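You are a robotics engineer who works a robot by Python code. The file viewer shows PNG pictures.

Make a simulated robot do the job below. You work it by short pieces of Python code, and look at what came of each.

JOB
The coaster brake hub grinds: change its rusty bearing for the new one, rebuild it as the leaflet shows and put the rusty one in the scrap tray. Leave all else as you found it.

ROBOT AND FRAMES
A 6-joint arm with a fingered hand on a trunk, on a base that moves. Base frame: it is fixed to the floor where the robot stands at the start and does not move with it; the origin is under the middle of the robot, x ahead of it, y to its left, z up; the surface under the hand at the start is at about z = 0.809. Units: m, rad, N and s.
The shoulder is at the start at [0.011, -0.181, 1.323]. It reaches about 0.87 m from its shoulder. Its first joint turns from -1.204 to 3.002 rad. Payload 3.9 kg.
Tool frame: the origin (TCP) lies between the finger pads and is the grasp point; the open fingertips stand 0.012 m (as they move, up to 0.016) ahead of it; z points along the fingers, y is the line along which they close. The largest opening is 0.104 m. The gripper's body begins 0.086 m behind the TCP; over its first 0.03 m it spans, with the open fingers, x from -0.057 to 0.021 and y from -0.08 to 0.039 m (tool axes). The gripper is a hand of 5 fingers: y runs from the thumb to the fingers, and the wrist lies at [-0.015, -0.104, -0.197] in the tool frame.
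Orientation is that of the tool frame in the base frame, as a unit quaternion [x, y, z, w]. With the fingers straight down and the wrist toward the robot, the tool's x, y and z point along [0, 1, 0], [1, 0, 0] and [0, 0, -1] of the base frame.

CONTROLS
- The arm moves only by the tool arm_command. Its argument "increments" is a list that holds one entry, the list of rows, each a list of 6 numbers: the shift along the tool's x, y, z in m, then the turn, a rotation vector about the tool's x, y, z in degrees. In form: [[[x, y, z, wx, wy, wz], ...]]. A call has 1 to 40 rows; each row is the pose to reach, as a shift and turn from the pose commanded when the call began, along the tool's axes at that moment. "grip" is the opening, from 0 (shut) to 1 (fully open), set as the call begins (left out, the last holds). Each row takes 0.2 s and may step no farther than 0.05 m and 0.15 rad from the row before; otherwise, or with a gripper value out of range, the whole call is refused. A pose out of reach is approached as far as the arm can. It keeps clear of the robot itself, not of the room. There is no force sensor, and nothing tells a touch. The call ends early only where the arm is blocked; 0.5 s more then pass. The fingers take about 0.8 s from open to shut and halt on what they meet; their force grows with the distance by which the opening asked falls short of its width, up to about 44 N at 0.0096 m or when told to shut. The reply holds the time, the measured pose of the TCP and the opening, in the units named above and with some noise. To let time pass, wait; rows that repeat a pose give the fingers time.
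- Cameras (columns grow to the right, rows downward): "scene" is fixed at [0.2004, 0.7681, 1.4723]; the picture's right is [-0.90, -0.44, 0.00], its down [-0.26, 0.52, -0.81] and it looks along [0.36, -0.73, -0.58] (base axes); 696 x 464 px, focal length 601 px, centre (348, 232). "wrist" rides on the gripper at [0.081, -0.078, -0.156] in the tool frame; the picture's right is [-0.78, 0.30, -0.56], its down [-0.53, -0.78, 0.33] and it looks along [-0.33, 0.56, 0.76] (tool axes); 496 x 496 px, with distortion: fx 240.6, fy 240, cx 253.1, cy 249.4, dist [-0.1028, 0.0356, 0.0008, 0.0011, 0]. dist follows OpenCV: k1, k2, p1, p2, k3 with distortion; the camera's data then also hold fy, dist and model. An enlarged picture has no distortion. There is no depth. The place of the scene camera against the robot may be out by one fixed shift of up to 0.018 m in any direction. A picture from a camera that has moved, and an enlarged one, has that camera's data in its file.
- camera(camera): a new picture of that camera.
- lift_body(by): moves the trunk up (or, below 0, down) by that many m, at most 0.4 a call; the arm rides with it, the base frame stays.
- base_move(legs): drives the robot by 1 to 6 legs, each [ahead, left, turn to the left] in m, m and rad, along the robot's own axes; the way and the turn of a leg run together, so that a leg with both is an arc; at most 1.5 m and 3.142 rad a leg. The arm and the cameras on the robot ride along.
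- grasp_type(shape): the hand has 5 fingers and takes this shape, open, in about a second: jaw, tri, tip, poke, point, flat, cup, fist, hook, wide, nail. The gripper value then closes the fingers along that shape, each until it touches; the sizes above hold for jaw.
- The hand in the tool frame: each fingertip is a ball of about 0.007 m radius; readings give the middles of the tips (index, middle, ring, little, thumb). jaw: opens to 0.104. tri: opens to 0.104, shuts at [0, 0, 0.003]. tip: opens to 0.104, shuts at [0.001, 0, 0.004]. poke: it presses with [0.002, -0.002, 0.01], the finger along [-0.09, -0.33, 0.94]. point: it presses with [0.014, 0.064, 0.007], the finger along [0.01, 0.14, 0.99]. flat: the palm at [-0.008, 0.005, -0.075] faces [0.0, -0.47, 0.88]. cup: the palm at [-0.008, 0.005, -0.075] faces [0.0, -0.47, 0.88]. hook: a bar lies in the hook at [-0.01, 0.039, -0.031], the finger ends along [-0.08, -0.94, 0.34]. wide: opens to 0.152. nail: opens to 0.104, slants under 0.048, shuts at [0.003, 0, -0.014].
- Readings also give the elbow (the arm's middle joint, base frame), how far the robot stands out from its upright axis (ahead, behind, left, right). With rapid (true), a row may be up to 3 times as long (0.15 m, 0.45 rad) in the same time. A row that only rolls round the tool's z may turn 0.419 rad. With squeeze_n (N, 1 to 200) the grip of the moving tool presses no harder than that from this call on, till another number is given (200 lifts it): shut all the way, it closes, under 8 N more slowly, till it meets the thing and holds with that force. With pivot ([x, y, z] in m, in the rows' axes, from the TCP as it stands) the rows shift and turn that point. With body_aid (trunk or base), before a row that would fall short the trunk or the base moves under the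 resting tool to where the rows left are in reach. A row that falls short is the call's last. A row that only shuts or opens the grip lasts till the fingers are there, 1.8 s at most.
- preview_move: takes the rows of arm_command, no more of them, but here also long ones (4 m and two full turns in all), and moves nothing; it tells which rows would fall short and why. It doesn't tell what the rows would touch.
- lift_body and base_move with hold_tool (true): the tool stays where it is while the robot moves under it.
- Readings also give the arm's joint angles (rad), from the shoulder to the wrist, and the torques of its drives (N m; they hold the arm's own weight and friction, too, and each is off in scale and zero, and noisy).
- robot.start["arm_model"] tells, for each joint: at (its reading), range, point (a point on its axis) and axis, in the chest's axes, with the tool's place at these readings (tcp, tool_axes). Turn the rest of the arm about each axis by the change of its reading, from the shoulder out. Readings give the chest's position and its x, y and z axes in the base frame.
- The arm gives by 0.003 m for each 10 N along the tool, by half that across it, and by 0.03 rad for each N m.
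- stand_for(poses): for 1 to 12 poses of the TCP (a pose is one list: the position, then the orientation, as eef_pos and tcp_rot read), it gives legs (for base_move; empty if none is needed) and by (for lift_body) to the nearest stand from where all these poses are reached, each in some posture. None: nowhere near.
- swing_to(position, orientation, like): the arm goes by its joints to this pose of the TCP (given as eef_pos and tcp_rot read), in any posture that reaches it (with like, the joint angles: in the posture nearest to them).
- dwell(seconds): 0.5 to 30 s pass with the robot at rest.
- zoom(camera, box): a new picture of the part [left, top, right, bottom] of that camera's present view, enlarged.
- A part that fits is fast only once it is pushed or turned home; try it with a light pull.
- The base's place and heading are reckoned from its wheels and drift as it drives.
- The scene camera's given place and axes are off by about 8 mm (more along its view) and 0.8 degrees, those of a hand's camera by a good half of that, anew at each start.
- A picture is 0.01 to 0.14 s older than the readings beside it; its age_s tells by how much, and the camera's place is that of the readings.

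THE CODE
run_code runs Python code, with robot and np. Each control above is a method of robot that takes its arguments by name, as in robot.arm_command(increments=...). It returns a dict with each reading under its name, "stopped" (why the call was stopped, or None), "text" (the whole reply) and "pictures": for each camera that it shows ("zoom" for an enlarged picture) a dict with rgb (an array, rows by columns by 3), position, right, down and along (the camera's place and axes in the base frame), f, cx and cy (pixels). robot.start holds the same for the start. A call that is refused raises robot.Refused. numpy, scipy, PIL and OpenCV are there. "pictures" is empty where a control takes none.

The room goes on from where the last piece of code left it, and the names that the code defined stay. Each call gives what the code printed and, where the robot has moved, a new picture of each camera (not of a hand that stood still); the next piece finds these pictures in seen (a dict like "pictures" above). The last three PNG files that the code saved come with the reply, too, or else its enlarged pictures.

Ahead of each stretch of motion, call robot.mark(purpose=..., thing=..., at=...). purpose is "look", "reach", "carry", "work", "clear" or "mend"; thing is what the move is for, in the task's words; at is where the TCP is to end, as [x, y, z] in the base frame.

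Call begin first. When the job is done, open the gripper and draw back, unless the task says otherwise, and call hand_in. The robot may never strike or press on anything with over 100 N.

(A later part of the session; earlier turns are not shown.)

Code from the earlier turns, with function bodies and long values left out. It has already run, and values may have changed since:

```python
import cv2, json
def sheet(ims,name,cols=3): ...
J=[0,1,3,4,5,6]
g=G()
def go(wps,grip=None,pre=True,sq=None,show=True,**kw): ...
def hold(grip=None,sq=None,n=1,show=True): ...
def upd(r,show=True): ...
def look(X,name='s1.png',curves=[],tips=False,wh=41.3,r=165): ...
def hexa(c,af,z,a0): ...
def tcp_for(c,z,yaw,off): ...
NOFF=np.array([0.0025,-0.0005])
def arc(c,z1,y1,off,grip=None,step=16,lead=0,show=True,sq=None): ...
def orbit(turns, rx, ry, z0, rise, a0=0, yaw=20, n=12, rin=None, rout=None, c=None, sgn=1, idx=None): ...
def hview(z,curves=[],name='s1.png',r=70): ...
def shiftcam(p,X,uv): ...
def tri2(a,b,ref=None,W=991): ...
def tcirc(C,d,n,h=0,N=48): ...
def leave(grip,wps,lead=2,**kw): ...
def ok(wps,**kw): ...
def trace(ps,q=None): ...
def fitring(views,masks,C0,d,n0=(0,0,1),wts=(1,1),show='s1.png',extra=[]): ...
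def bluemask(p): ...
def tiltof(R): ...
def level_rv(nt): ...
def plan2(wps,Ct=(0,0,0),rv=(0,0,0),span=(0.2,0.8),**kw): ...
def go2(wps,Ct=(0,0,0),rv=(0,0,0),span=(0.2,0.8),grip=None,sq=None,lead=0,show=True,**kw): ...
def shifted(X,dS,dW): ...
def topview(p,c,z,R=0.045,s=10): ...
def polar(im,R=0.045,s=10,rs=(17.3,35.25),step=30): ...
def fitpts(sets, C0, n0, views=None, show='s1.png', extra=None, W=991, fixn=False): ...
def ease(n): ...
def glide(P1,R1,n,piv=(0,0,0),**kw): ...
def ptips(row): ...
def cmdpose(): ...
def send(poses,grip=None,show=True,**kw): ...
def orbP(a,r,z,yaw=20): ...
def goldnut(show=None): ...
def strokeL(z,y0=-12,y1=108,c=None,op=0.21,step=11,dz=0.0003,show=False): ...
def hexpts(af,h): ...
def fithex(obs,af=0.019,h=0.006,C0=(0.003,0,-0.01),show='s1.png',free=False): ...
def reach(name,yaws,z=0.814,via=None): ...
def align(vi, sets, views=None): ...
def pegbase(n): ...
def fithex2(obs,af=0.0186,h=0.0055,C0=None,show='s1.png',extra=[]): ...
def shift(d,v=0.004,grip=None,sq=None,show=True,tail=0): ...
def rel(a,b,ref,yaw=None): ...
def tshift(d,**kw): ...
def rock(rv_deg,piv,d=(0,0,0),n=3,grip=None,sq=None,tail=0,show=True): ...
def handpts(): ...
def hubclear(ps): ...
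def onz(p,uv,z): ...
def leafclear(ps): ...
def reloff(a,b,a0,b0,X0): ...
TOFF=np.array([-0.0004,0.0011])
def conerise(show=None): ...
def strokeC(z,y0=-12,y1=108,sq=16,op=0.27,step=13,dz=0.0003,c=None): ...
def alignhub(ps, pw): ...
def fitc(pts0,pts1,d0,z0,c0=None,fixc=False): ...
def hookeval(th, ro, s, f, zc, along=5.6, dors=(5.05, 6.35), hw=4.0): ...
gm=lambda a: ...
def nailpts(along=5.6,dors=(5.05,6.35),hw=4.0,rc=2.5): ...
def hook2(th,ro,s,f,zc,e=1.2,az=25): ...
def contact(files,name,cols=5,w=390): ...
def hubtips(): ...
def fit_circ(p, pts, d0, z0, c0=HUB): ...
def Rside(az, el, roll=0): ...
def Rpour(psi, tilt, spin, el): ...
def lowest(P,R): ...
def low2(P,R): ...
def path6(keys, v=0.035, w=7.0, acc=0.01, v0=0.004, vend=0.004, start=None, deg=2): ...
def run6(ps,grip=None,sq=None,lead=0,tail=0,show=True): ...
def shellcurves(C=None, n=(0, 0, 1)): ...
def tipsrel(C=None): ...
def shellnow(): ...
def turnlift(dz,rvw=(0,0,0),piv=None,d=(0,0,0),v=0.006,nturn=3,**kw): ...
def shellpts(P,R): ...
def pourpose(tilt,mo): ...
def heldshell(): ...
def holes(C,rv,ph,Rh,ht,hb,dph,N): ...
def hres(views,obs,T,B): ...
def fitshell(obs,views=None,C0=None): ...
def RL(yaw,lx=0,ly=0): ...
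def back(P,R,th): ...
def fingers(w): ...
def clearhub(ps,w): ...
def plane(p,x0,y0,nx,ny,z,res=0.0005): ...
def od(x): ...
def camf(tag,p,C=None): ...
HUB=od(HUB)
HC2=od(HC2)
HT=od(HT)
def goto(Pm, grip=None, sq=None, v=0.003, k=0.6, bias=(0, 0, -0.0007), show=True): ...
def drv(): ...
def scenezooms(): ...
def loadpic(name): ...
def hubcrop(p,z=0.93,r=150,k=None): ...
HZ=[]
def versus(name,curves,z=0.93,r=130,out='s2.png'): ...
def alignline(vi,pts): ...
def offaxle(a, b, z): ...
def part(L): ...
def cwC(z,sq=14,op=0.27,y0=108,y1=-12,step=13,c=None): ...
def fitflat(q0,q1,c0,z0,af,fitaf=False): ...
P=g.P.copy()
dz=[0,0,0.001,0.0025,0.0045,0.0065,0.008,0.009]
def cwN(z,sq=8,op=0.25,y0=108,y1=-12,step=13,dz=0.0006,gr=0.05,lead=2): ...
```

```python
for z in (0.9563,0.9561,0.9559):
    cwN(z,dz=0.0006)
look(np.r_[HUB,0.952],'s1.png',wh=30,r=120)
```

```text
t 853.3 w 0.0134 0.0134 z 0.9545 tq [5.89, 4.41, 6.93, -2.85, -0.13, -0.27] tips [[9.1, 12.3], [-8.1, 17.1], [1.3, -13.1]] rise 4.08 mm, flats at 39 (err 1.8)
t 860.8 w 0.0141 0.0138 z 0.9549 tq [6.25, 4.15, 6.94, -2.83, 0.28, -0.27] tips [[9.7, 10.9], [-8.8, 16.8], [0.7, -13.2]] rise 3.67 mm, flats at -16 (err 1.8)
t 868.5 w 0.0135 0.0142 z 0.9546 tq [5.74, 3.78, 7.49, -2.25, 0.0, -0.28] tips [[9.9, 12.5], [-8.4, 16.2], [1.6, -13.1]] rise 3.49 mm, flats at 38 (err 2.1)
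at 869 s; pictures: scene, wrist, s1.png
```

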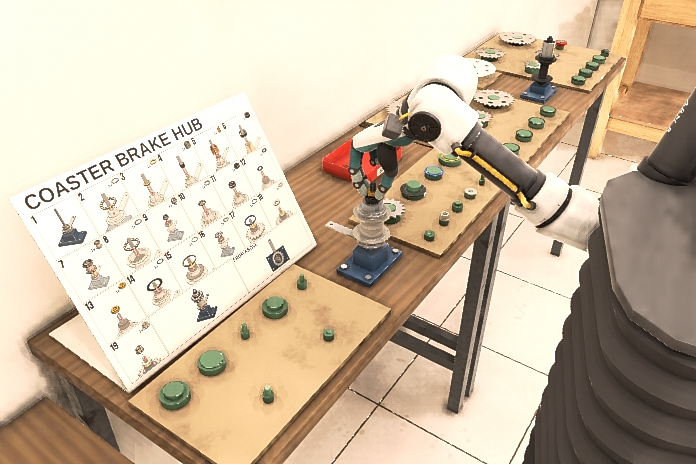

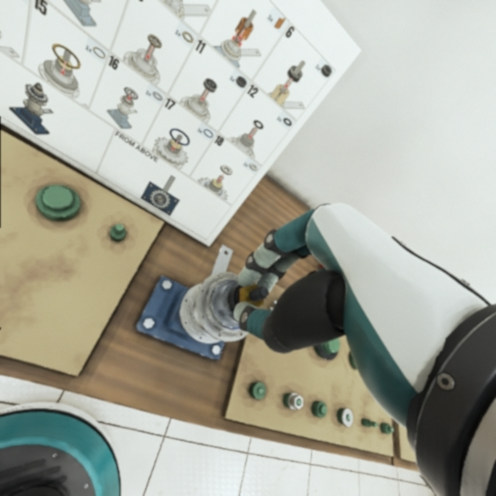

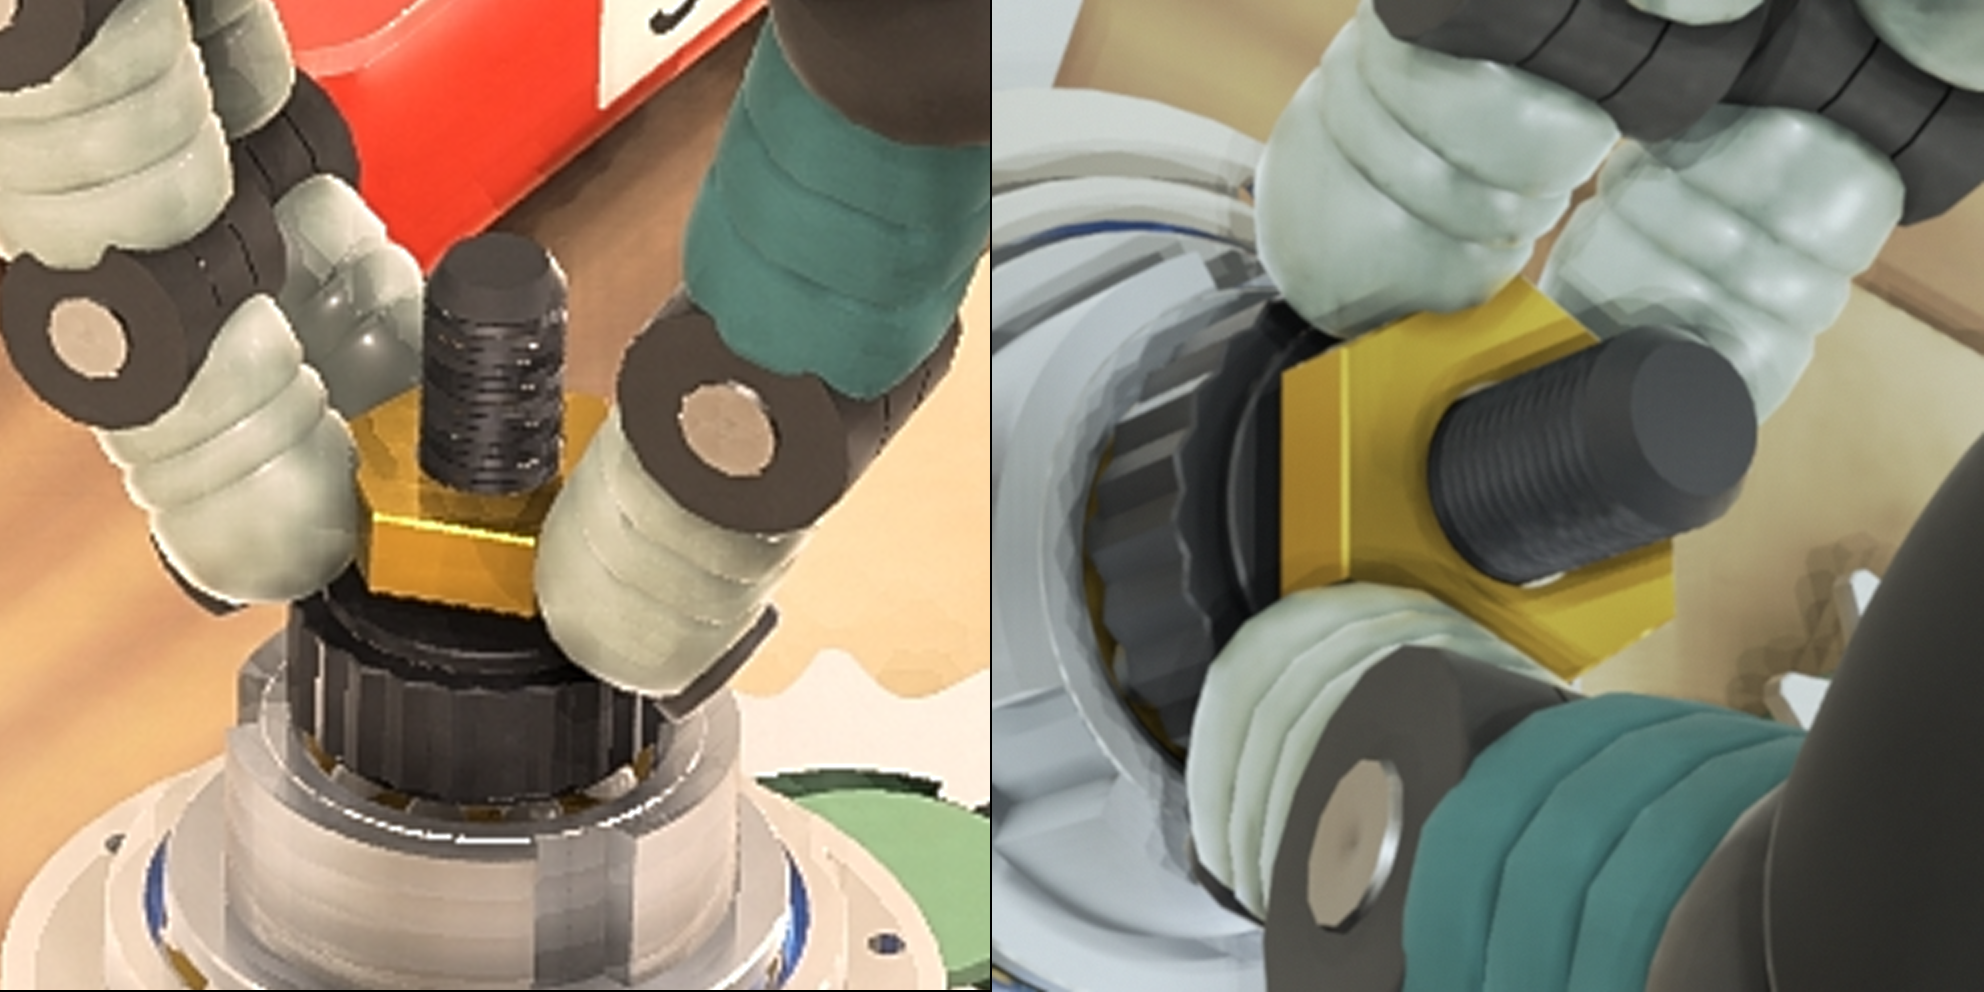

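```python
for z in (0.9561,0.9561,0.9561,0.9561,0.9561):
    cwN(z,dz=0.0004,gr=0,sq=9,op=0.24)
look(np.r_[HUB,0.951],'s1.png',wh=30,r=120)
```

```text
t 876.0 w 0.0146 0.0123 z 0.9570 tq [5.88, 4.83, 6.89, -3.18, -0.74, -0.43] tips [[9.4, 9.9], [-8.7, 17.2], [1.4, -13.1]] rise 3.10 mm, flats at -13 (err 2.0)
t 883.7 w 0.0099 0.0092 z 0.9564 tq [6.66, 5.07, 6.98, -3.07, 0.39, -0.28] tips [[8.6, 11.4], [-9.4, 17.9], [-0.6, -12.9]] rise 2.73 mm, flats at -14 (err 1.5)
t 891.4 w 0.0157 0.0144 z 0.9565 tq [6.62, 4.54, 6.93, -2.87, 0.56, -0.32] tips [[9.3, 12.2], [-8.8, 17.1], [1.0, -11.6]] rise 2.44 mm, flats at 38 (err 1.8)
t 899.3 w 0.015 0.0142 z 0.9559 tq [6.83, 5.0, 7.38, -2.98, 0.87, -0.29] tips [[9.0, 12.3], [-9.2, 16.6], [0.7, -11.9]] rise 2.15 mm, flats at -20 (err 1.6)
t 906.4 w 0.0162 0.0136 z 0.9607 tq [4.58, 2.78, 4.49, -1.42, -0.25, -0.27] tips [[10.1, 10.8], [-9.3, 14.2], [1.5, -8.7]] rise 1.90 mm, flats at 37 (err 2.0)
at 906 s; pictures: scene, wrist, s1.png
```

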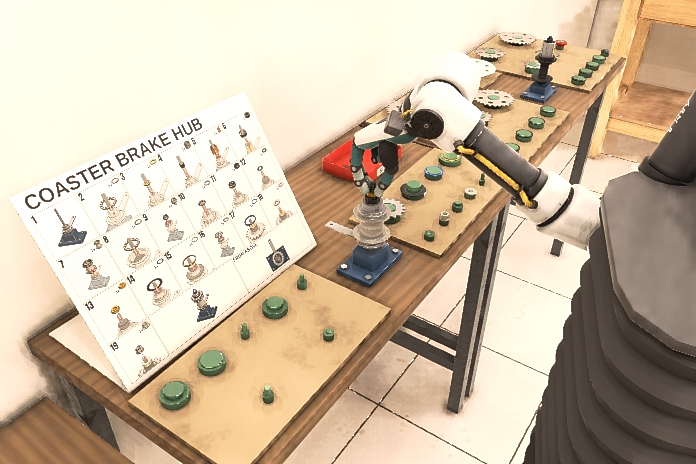

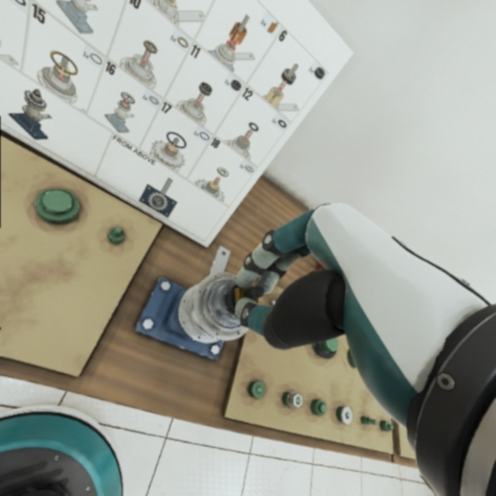

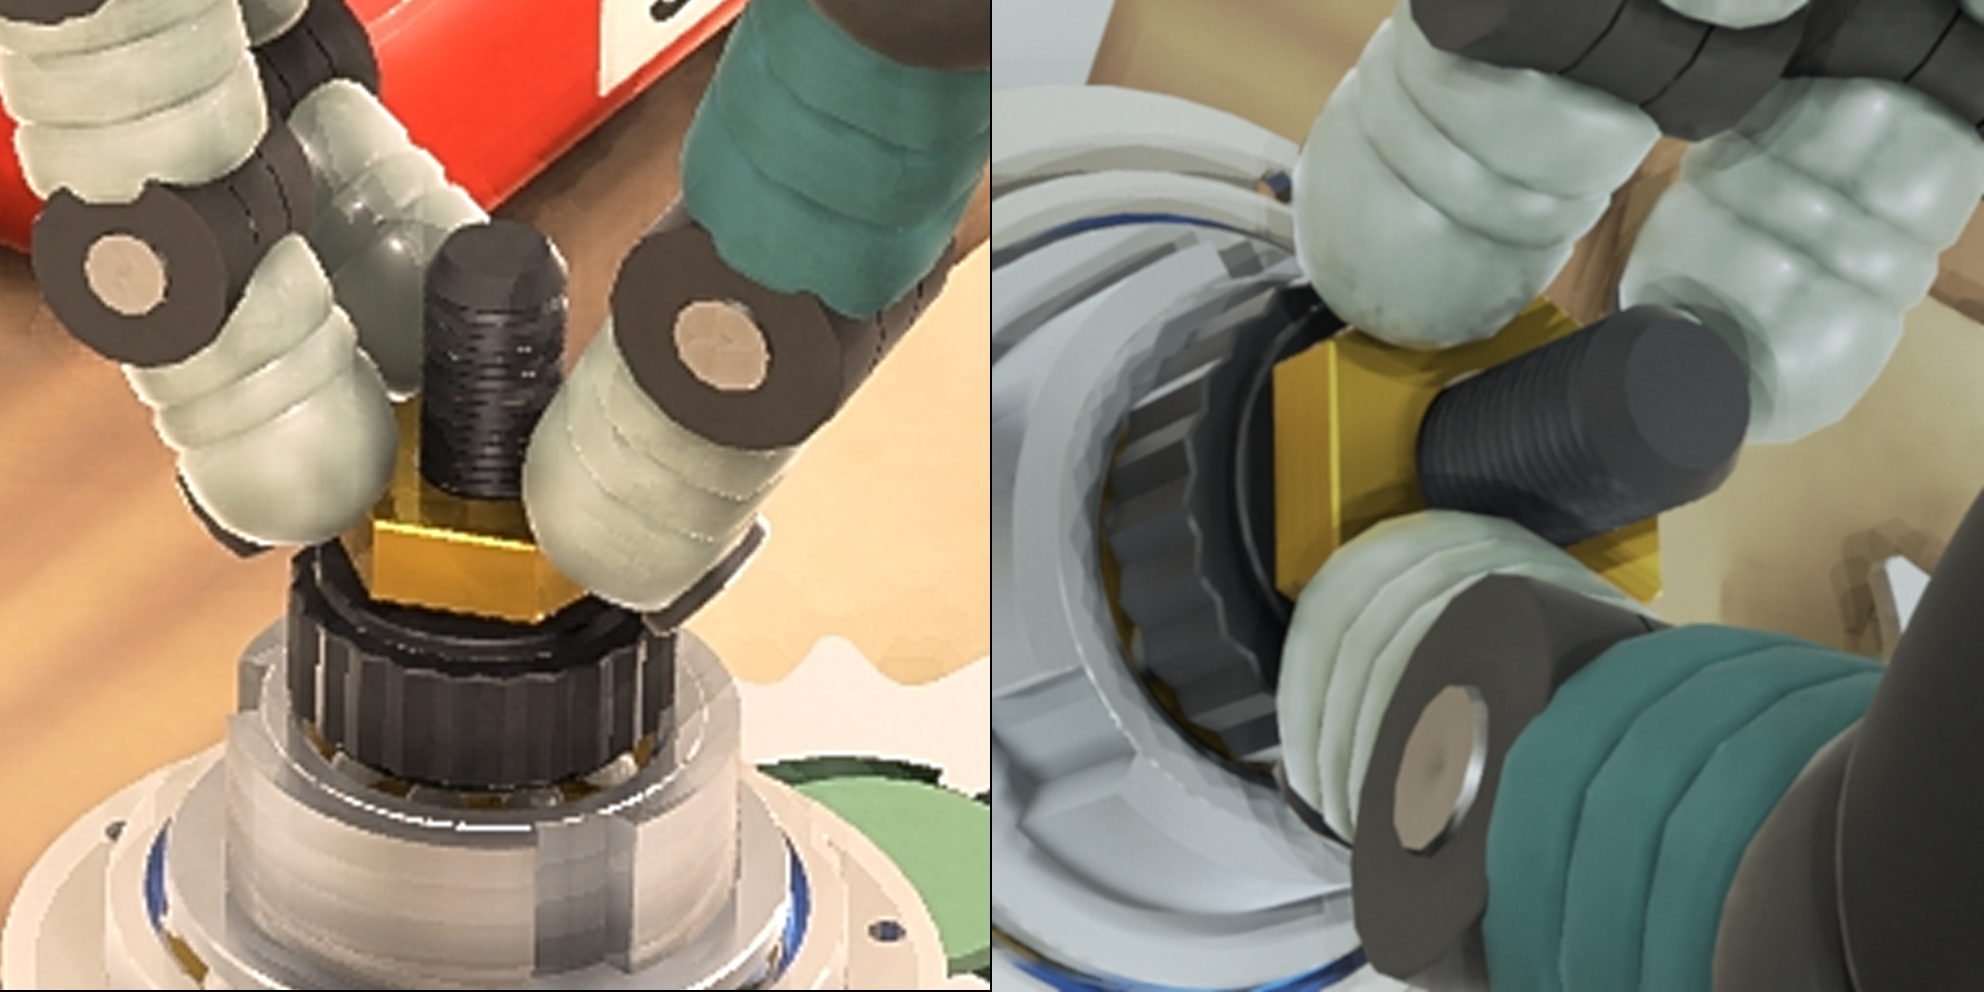

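```python
arc(HT,0.980,97,TOFF,grip=0.30,lead=2,step=16,show=False)
print(goldnut())
upd(robot.grasp_type(shape='nail'),show=False)
P1=tcp_for(HC2,0.9441,97,NOFF)
go([(P1[0],P1[1],0.962,97),(P1[0],P1[1],P1[2],97)],grip=0.21,v=0.007,acc=0.003,vend=0.002)
print(goldnut())
look(np.r_[HUB,0.951],'s1.png',wh=30,r=120,tips=True)
print((np.r_[HUB,0.953]-g.mP)@g.mR*1e3)
```

```text
rise 2.03 mm, flats at 37 (err 2.7)
t 913.1  pos [0.5117 0.0148 0.9435] yaw 97.1 err [-3.9 -0.2 -0.6] [0.13 0.18 0.07] w 0.0254 tq [9.74, 7.39, 6.0, 0.12, 0.24, -0.03] tips [[2.7, 18.9, -13.7], [-9.1, -3.6, -46.6], [2.1, -21.4, -14.3]]
rise 2.28 mm, flats at -18 (err 0.5)
[ 0.0605  0.0281 -9.5217]
at 913 s; pictures: scene, wrist, s1.png
```

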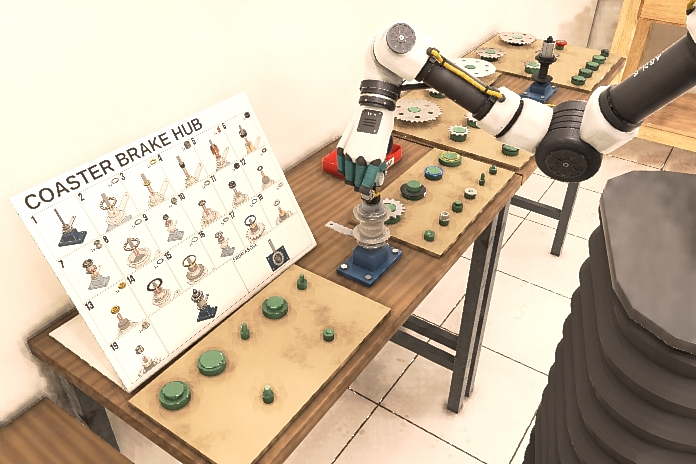

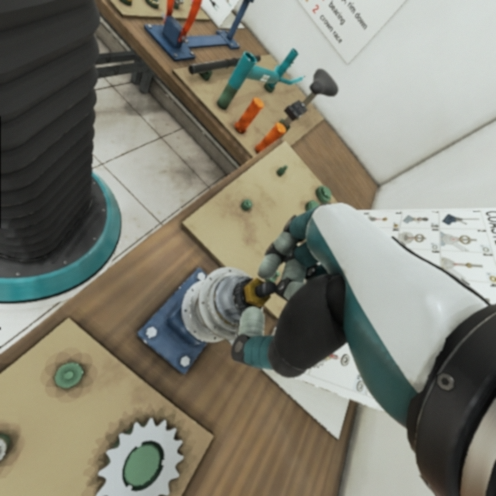

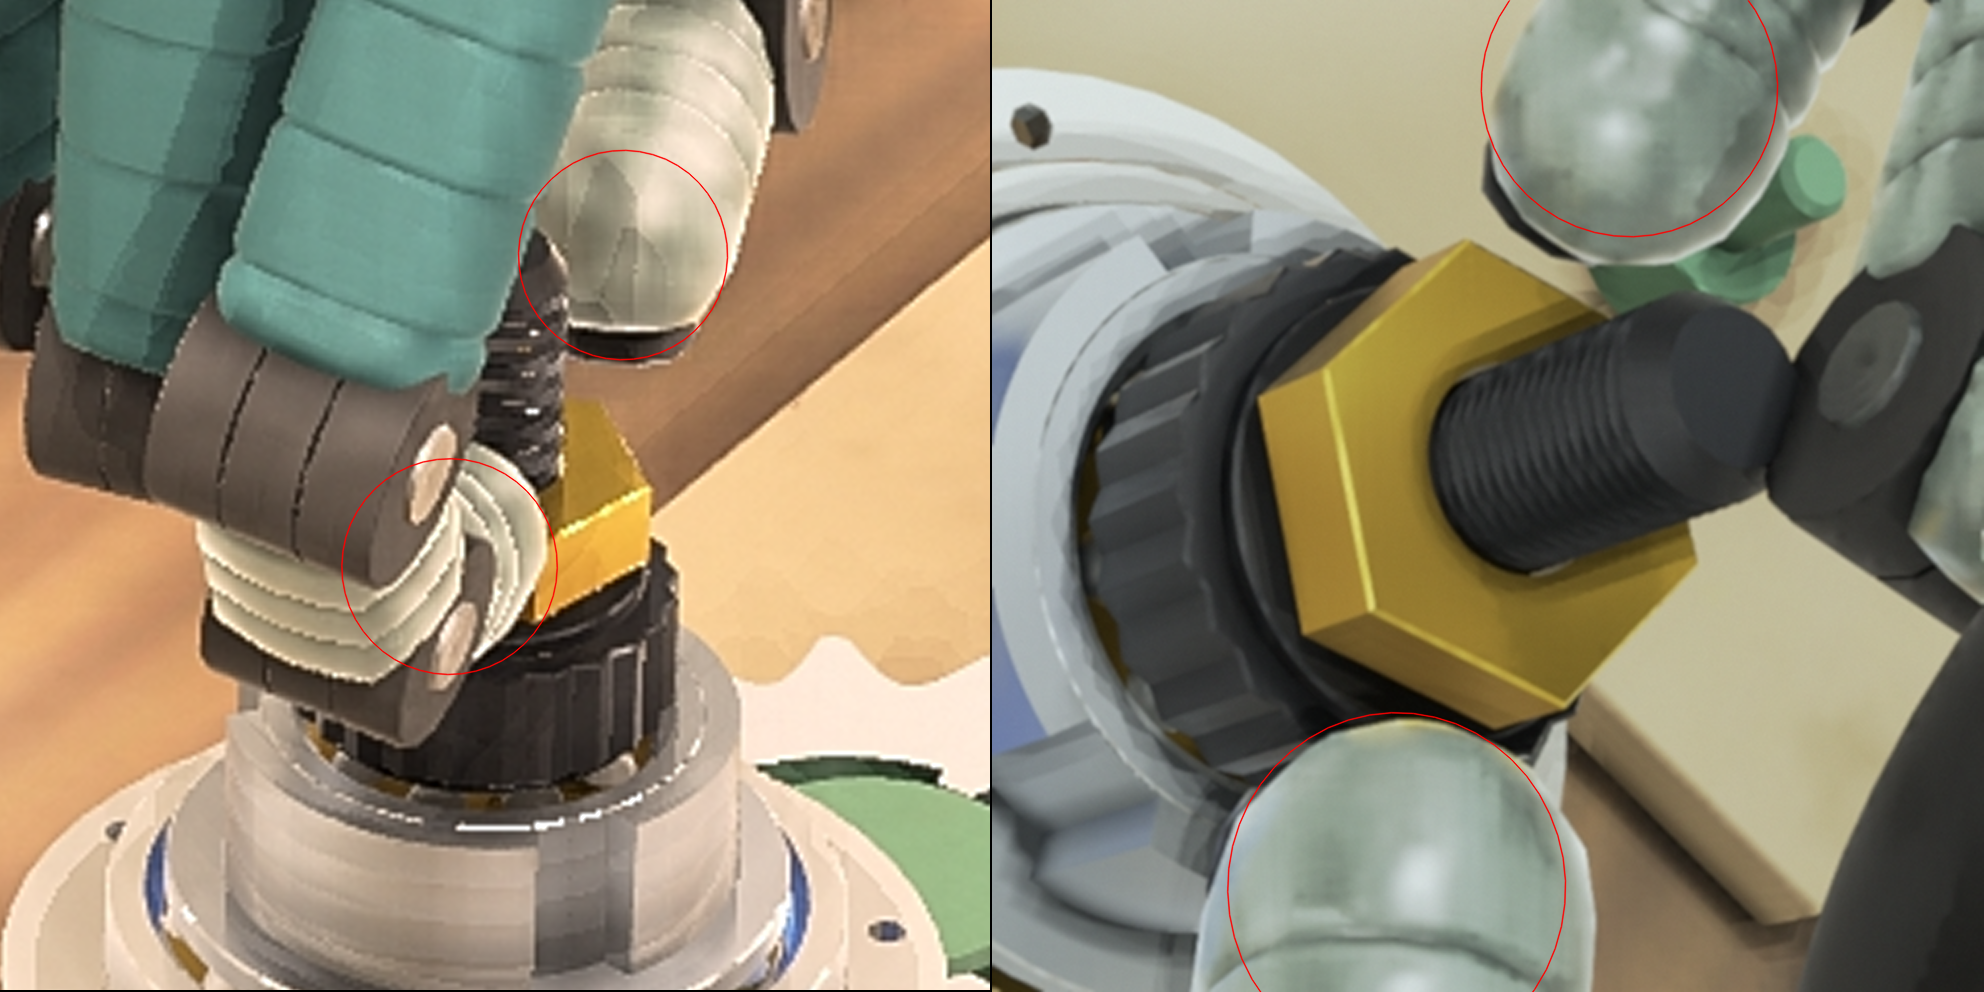

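```python
def repL():print('t',g.r['time_s'],'w',g.r['gripper_width'],'z %.4f'%g.mP[2],'err',((g.mP-g.P)*1e3).round(1),'tq',[g.r['joint torques'][i] for i in J],'tips',(np.array(g.r['fingertips'])[[0,4],:2]*1e3).round(1).tolist(),goldnut())
def cwL(z,y0=108,y1=-12,sq=25,op=0.2,step=12):
    arc(HC2+[0.0015,0],z+0.0003,y0,NOFF,grip=op,lead=2,step=20,show=False)
    hold(0,sq,show=False);w0=g.r['gripper_width']
    arc(HC2,z,y1,NOFF,step=step,show=False);print('w0',w0,end=' ');repL()
shift([0.0015,0,0],v=0.0015,grip=0,sq=25,tail=2,show=False);print(g.r['gripper_width'])
arc(HC2,0.9437,-12,NOFF,step=12,show=False);repL()
cwL(0.9434)
look(np.r_[HUB,0.951],'s1.png',wh=30,r=120)
```

```text
0.016
t 917.1 w 0.0136 z 0.9446 err [-1.8 -0.6  0.9] tq [6.3, 2.51, 5.52, -1.9, 0.31, -0.19] tips [[3.4, 14.7], [4.2, -14.1]] rise 1.74 mm, flats at -9 (err 1.6)
w0 0.0144 t 924.7 w 0.0134 z 0.9425 err [-2.6  0.7 -0.9] tq [6.86, 5.61, 7.49, -2.67, 0.57, -0.21] tips [[4.6, 15.2], [3.9, -14.1]] rise 1.39 mm, flats at -8 (err 1.2)
at 925 s; pictures: scene, wrist, s1.png
```

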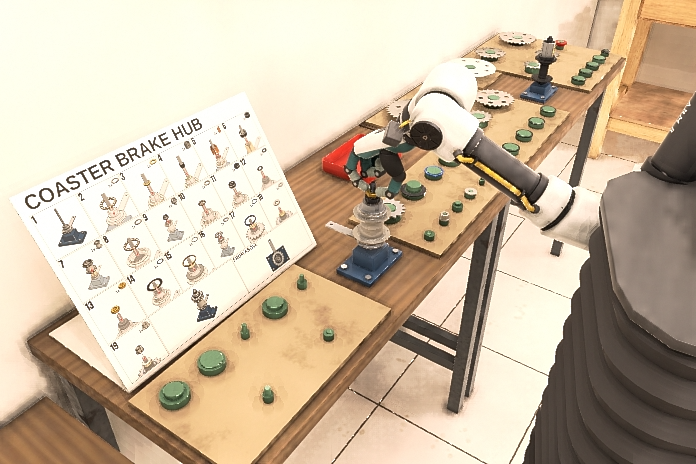

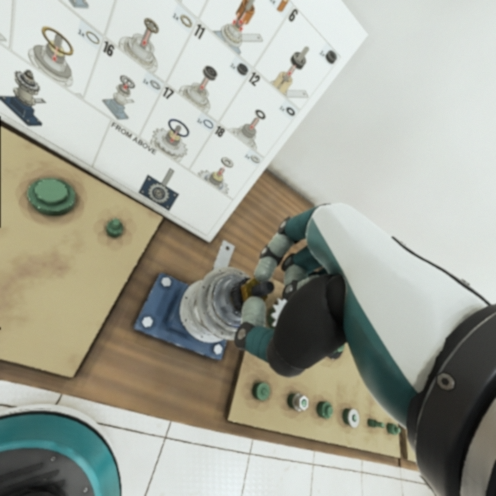

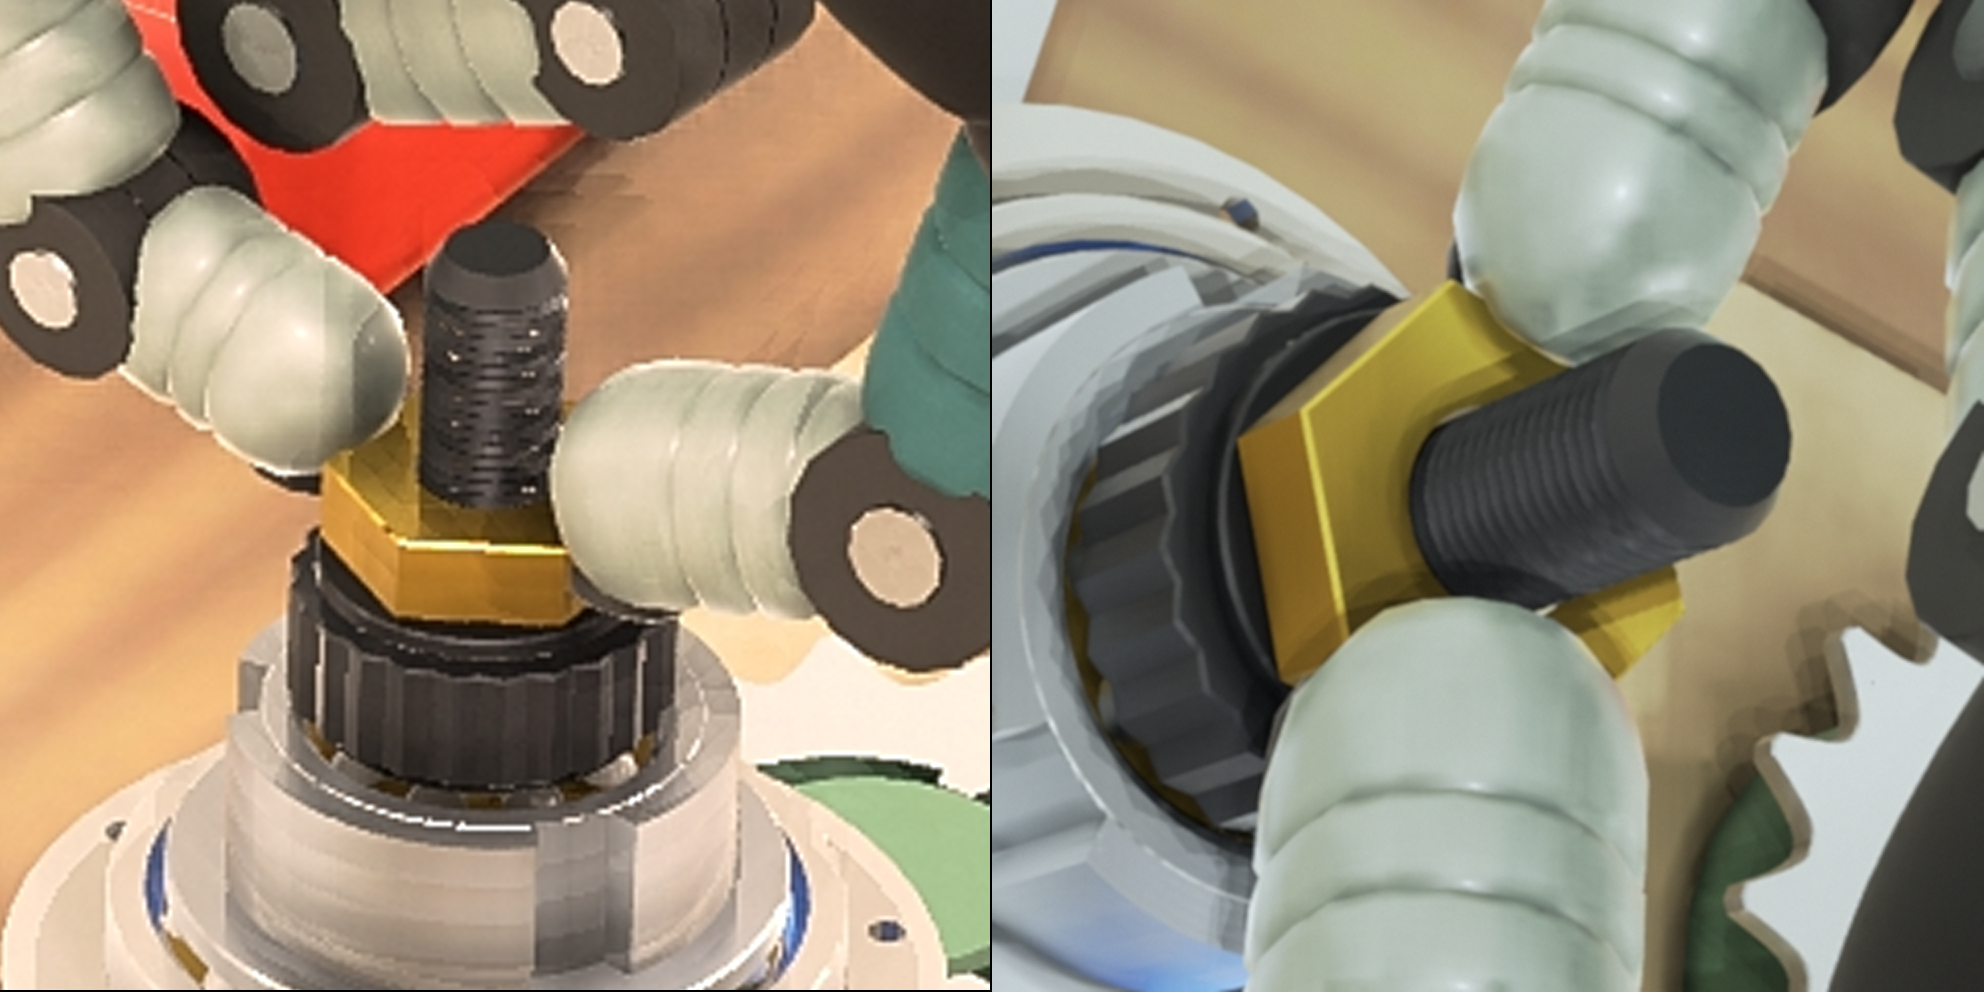

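```python
cwL(0.9431);cwL(0.9428)
look(np.r_[HUB,0.951],'s1.png',wh=30,r=120)
```

```text
w0 0.0164 t 932.0 w 0.014 z 0.9451 err [-2.2  1.9  2. ] tq [6.53, 3.88, 5.95, -2.03, 0.94, -0.12] tips [[3.6, 14.5], [4.7, -14.1]] rise 0.84 mm, flats at -19 (err 2.3)
w0 0.0155 t 939.3 w 0.0134 z 0.9437 err [-3.  -3.7  0.9] tq [6.38, -4.09, 6.48, 1.82, 1.22, 0.17] tips [[3.2, 14.8], [1.3, -14.6]] rise 0.77 mm, flats at 20 (err 1.4)
at 939 s; pictures: scene, wrist, s1.png
```

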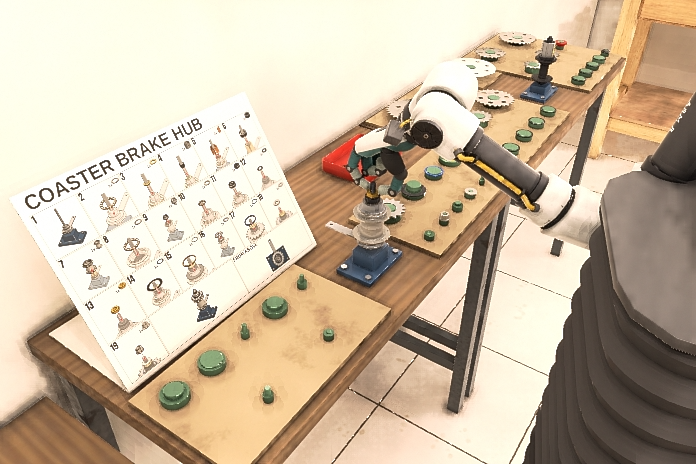

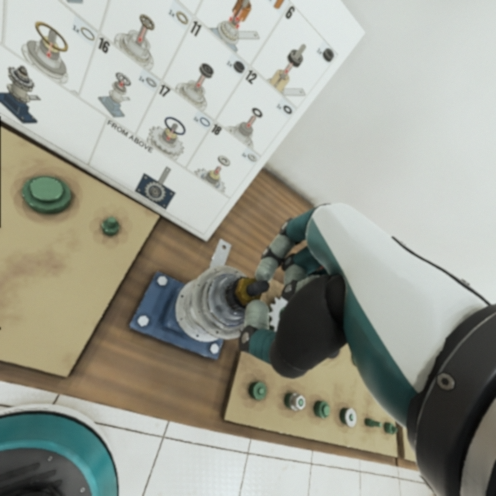

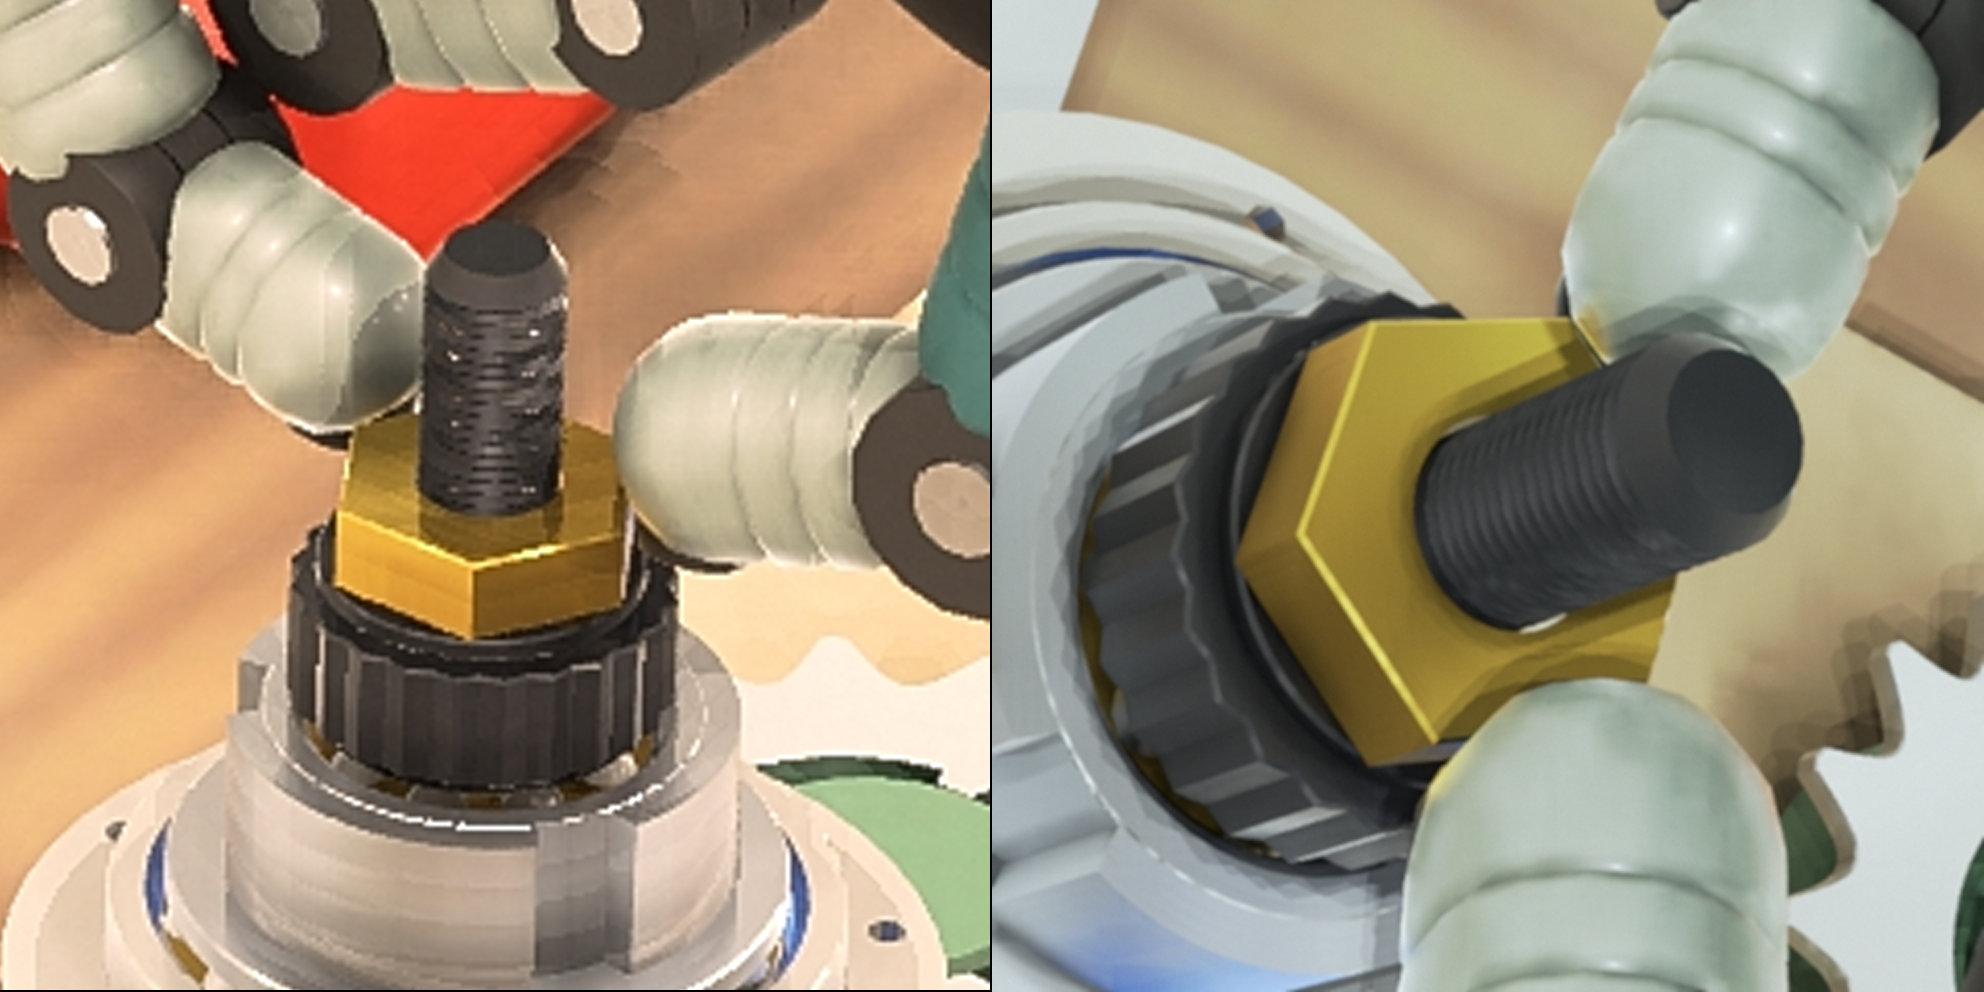

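```python
print(HZ if len(str(HZ))<3000 else str(HZ)[:3000])
versus('1633_zoom',[hexa(HUB,0.019,0.952,50),hexa(HUB,0.019,0.9466,50)],z=0.948,r=80)
```

```text
['035_zoom', '116_zoom', '117_zoom', '131_zoom', '136_zoom', '150_zoom', '156_zoom', '166_zoom', '173_zoom', '179_zoom', '188_zoom', '194_zoom', '201_zoom', '209_zoom', '215_zoom', '221_zoom', '229_zoom', '235_zoom', '241_zoom', '247_zoom', '253_zoom', '261_zoom', '267_zoom', '273_zoom', '281_zoom', '293_zoom', '297_zoom', '298_zoom', '299_zoom', '300_zoom', '303_zoom', '309_zoom', '319_zoom', '323_zoom', '330_zoom', '338_zoom', '350_zoom', '358_zoom', '366_zoom', '376_zoom', '382_zoom', '396_zoom', '399_zoom', '407_zoom', '413_zoom', '420_zoom', '425_zoom', '431_zoom', '438_zoom', '443_zoom', '456_zoom', '459_zoom', '477_zoom', '489_zoom', '507_zoom', '517_zoom', '523_zoom', '529_zoom', '533_zoom', '538_zoom', '546_zoom', '554_zoom', '564_zoom', '568_zoom', '571_zoom', '574_zoom', '581_zoom', '584_zoom', '594_zoom', '602_zoom', '605_zoom', '613_zoom', '619_zoom', '642_zoom', '650_zoom', '656_zoom', '709_zoom', '715_zoom', '723_zoom', '729_zoom', '737_zoom', '743_zoom', '753_zoom', '761_zoom', '774_zoom', '780_zoom', '786_zoom', '796_zoom', '804_zoom', '812_zoom', '817_zoom', '823_zoom', '839_zoom', '851_zoom', '859_zoom', '863_zoom', '866_zoom', '869_zoom', '874_zoom', '880_zoom', '888_zoom', '896_zoom', '902_zoom', '909_zoom', '931_zoom', '940_zoom', '950_zoom', '965_zoom', '973_zoom', '980_zoom', '987_zoom', '1001_zoom', '1010_zoom', '1016_zoom', '1026_zoom', '1032_zoom', '1039_zoom', '1043_zoom', '1064_zoom', '1068_zoom', '1077_zoom', '1086_zoom', '1087_zoom', '1099_zoom', '1108_zoom', '1117_zoom', '1126_zoom', '1127_zoom', '1139_zoom', '1148_zoom', '1157_zoom', '1158_zoom', '1170_zoom', '1179_zoom', '1180_zoom',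 '1192_zoom', '1193_zoom', '1200_zoom', '1201_zoom', '1292_zoom', '1299_zoom', '1306_zoom', '1381_zoom', '1391_zoom', '1397_zoom', '1404_zoom', '1405_zoom', '1417_zoom', '1426_zoom', '1435_zoom', '1436_zoom', '1448_zoom', '1457_zoom', '1466_zoom', '1475_zoom', '1484_zoom', '1493_zoom', '1502_zoom', '1503_zoom', '1516_zoom', '1523_zoom', '1532_zoom', '1540_zoom', '1572_zoom', '1580_zoom', '1587_zoom', '1592_zoom', '1633_zoom', '1640_zoom', '1645_zoom', '1652_zoom', '1686_zoom', '1697_zoom', '1703_zoom', '1740_zoom', '1749_zoom', '1756_zoom', '1761_zoom', '1768_zoom', '1772_zoom', '1776_zoom', '1777_zoom', '1783_zoom', '1790_zoom', '1797_zoom', '1804_zoom', '1811_zoom', '1818_zoom', '1825_zoom', '1870_zoom', '1898_zoom', '1906_zoom', '1914_zoom', '2036_zoom', '2049_zoom', '2056_zoom', '2065_zoom', '2110_zoom']
at 939 s; pictures: s2.png
```

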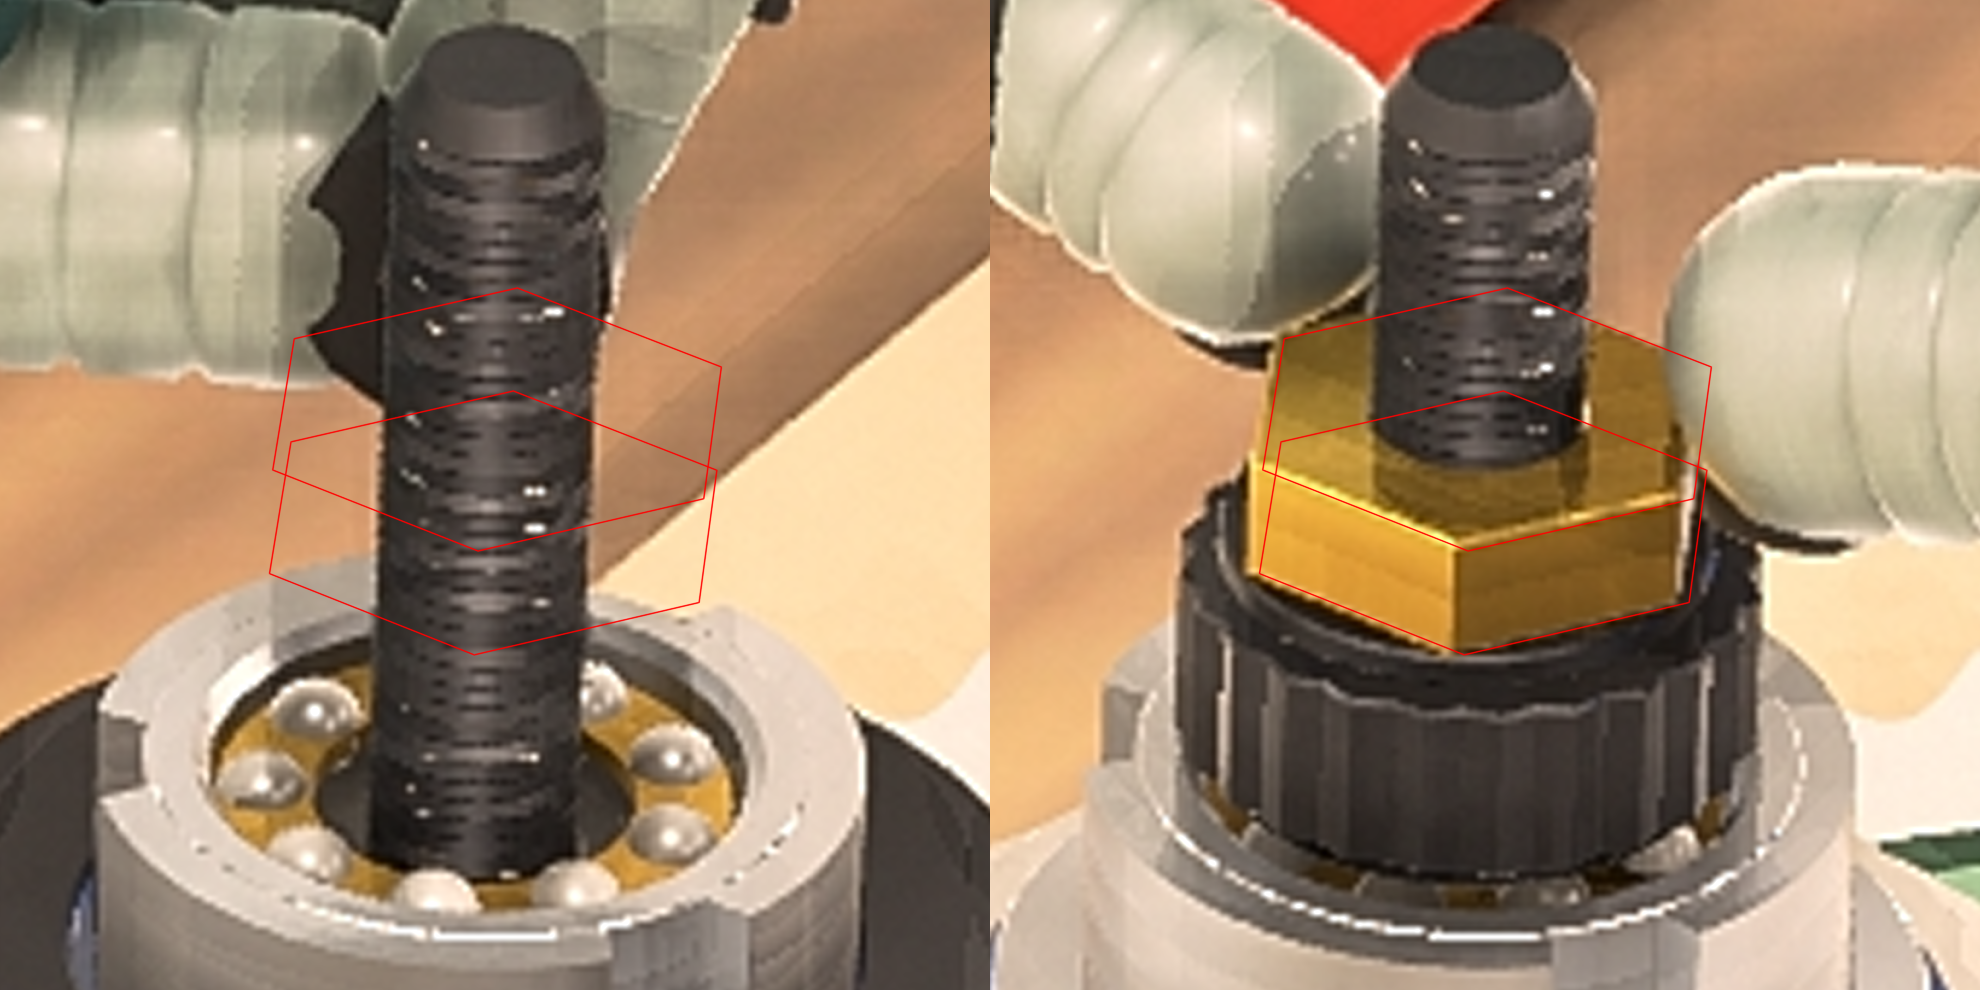

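```python
nm=['729_zoom','823_zoom','869_zoom','909_zoom','950_zoom','973_zoom','987_zoom','1001_zoom','1010_zoom','1026_zoom']
ims=[]
for n_ in nm:
    a=hubcrop(loadpic(n_),0.945,130,1.5)['rgb'].copy();cv2.putText(a,n_,(5,20),0,0.6,(0,0,255),2);ims.append(a)
sheet(ims,'s2.png',cols=5)
```

```text
at 939 s; pictures: s2.png
```

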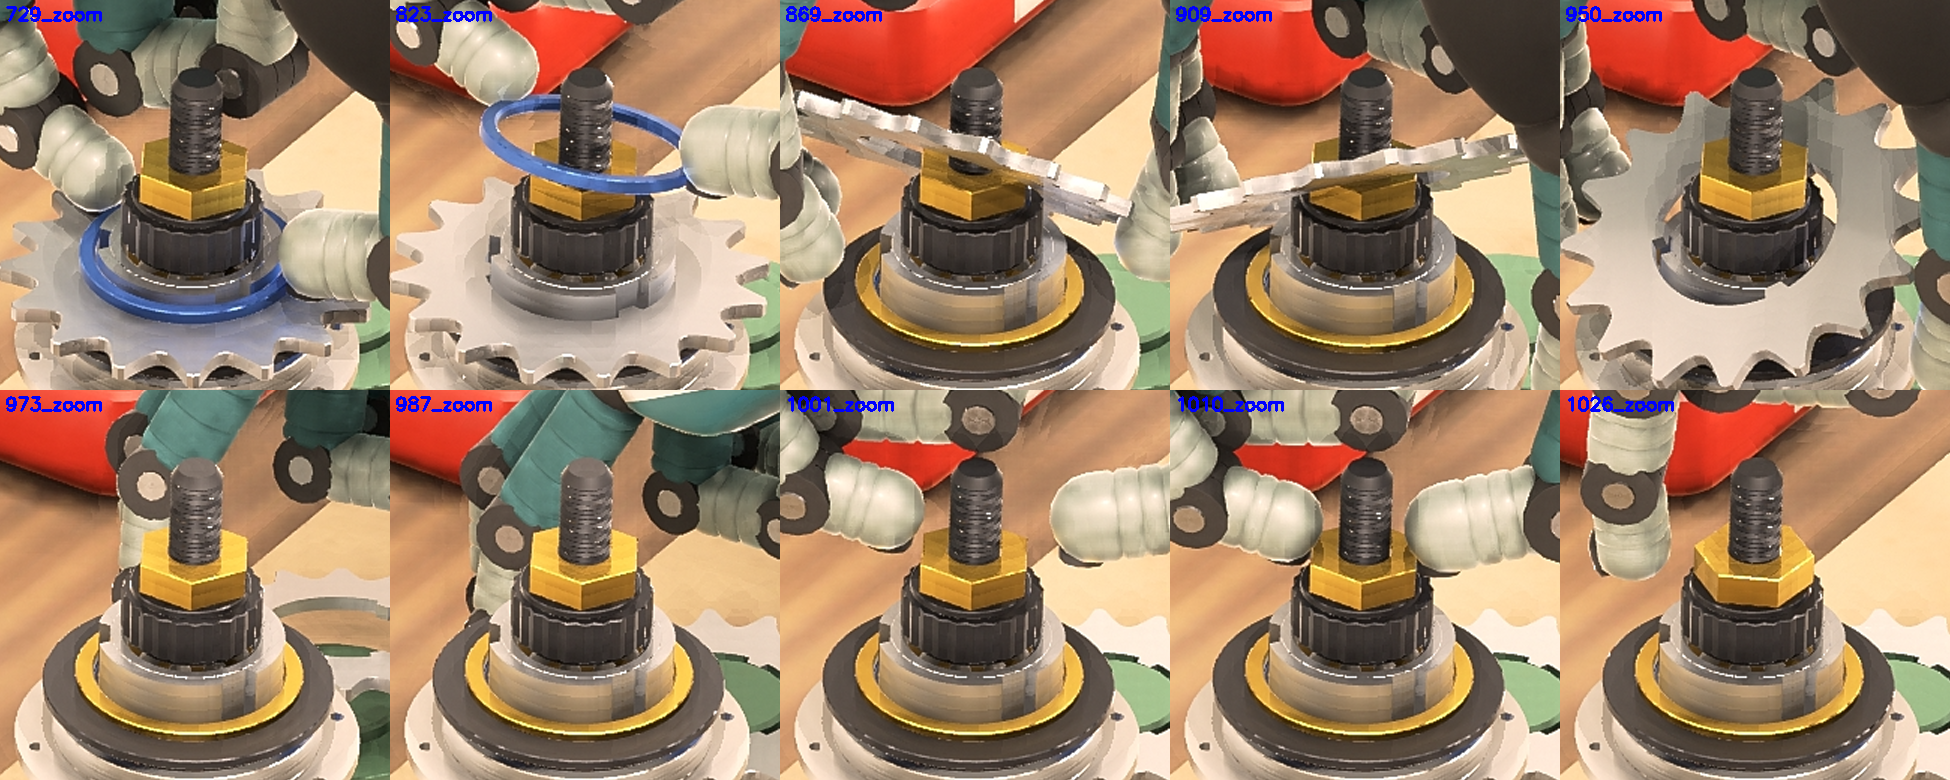

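```python
versus('973_zoom',[hexa(HUB,0.019,0.952,50),hexa(HUB,0.019,0.9466,50)],z=0.948,r=80)
```

```text
at 939 s; pictures: s2.png
```

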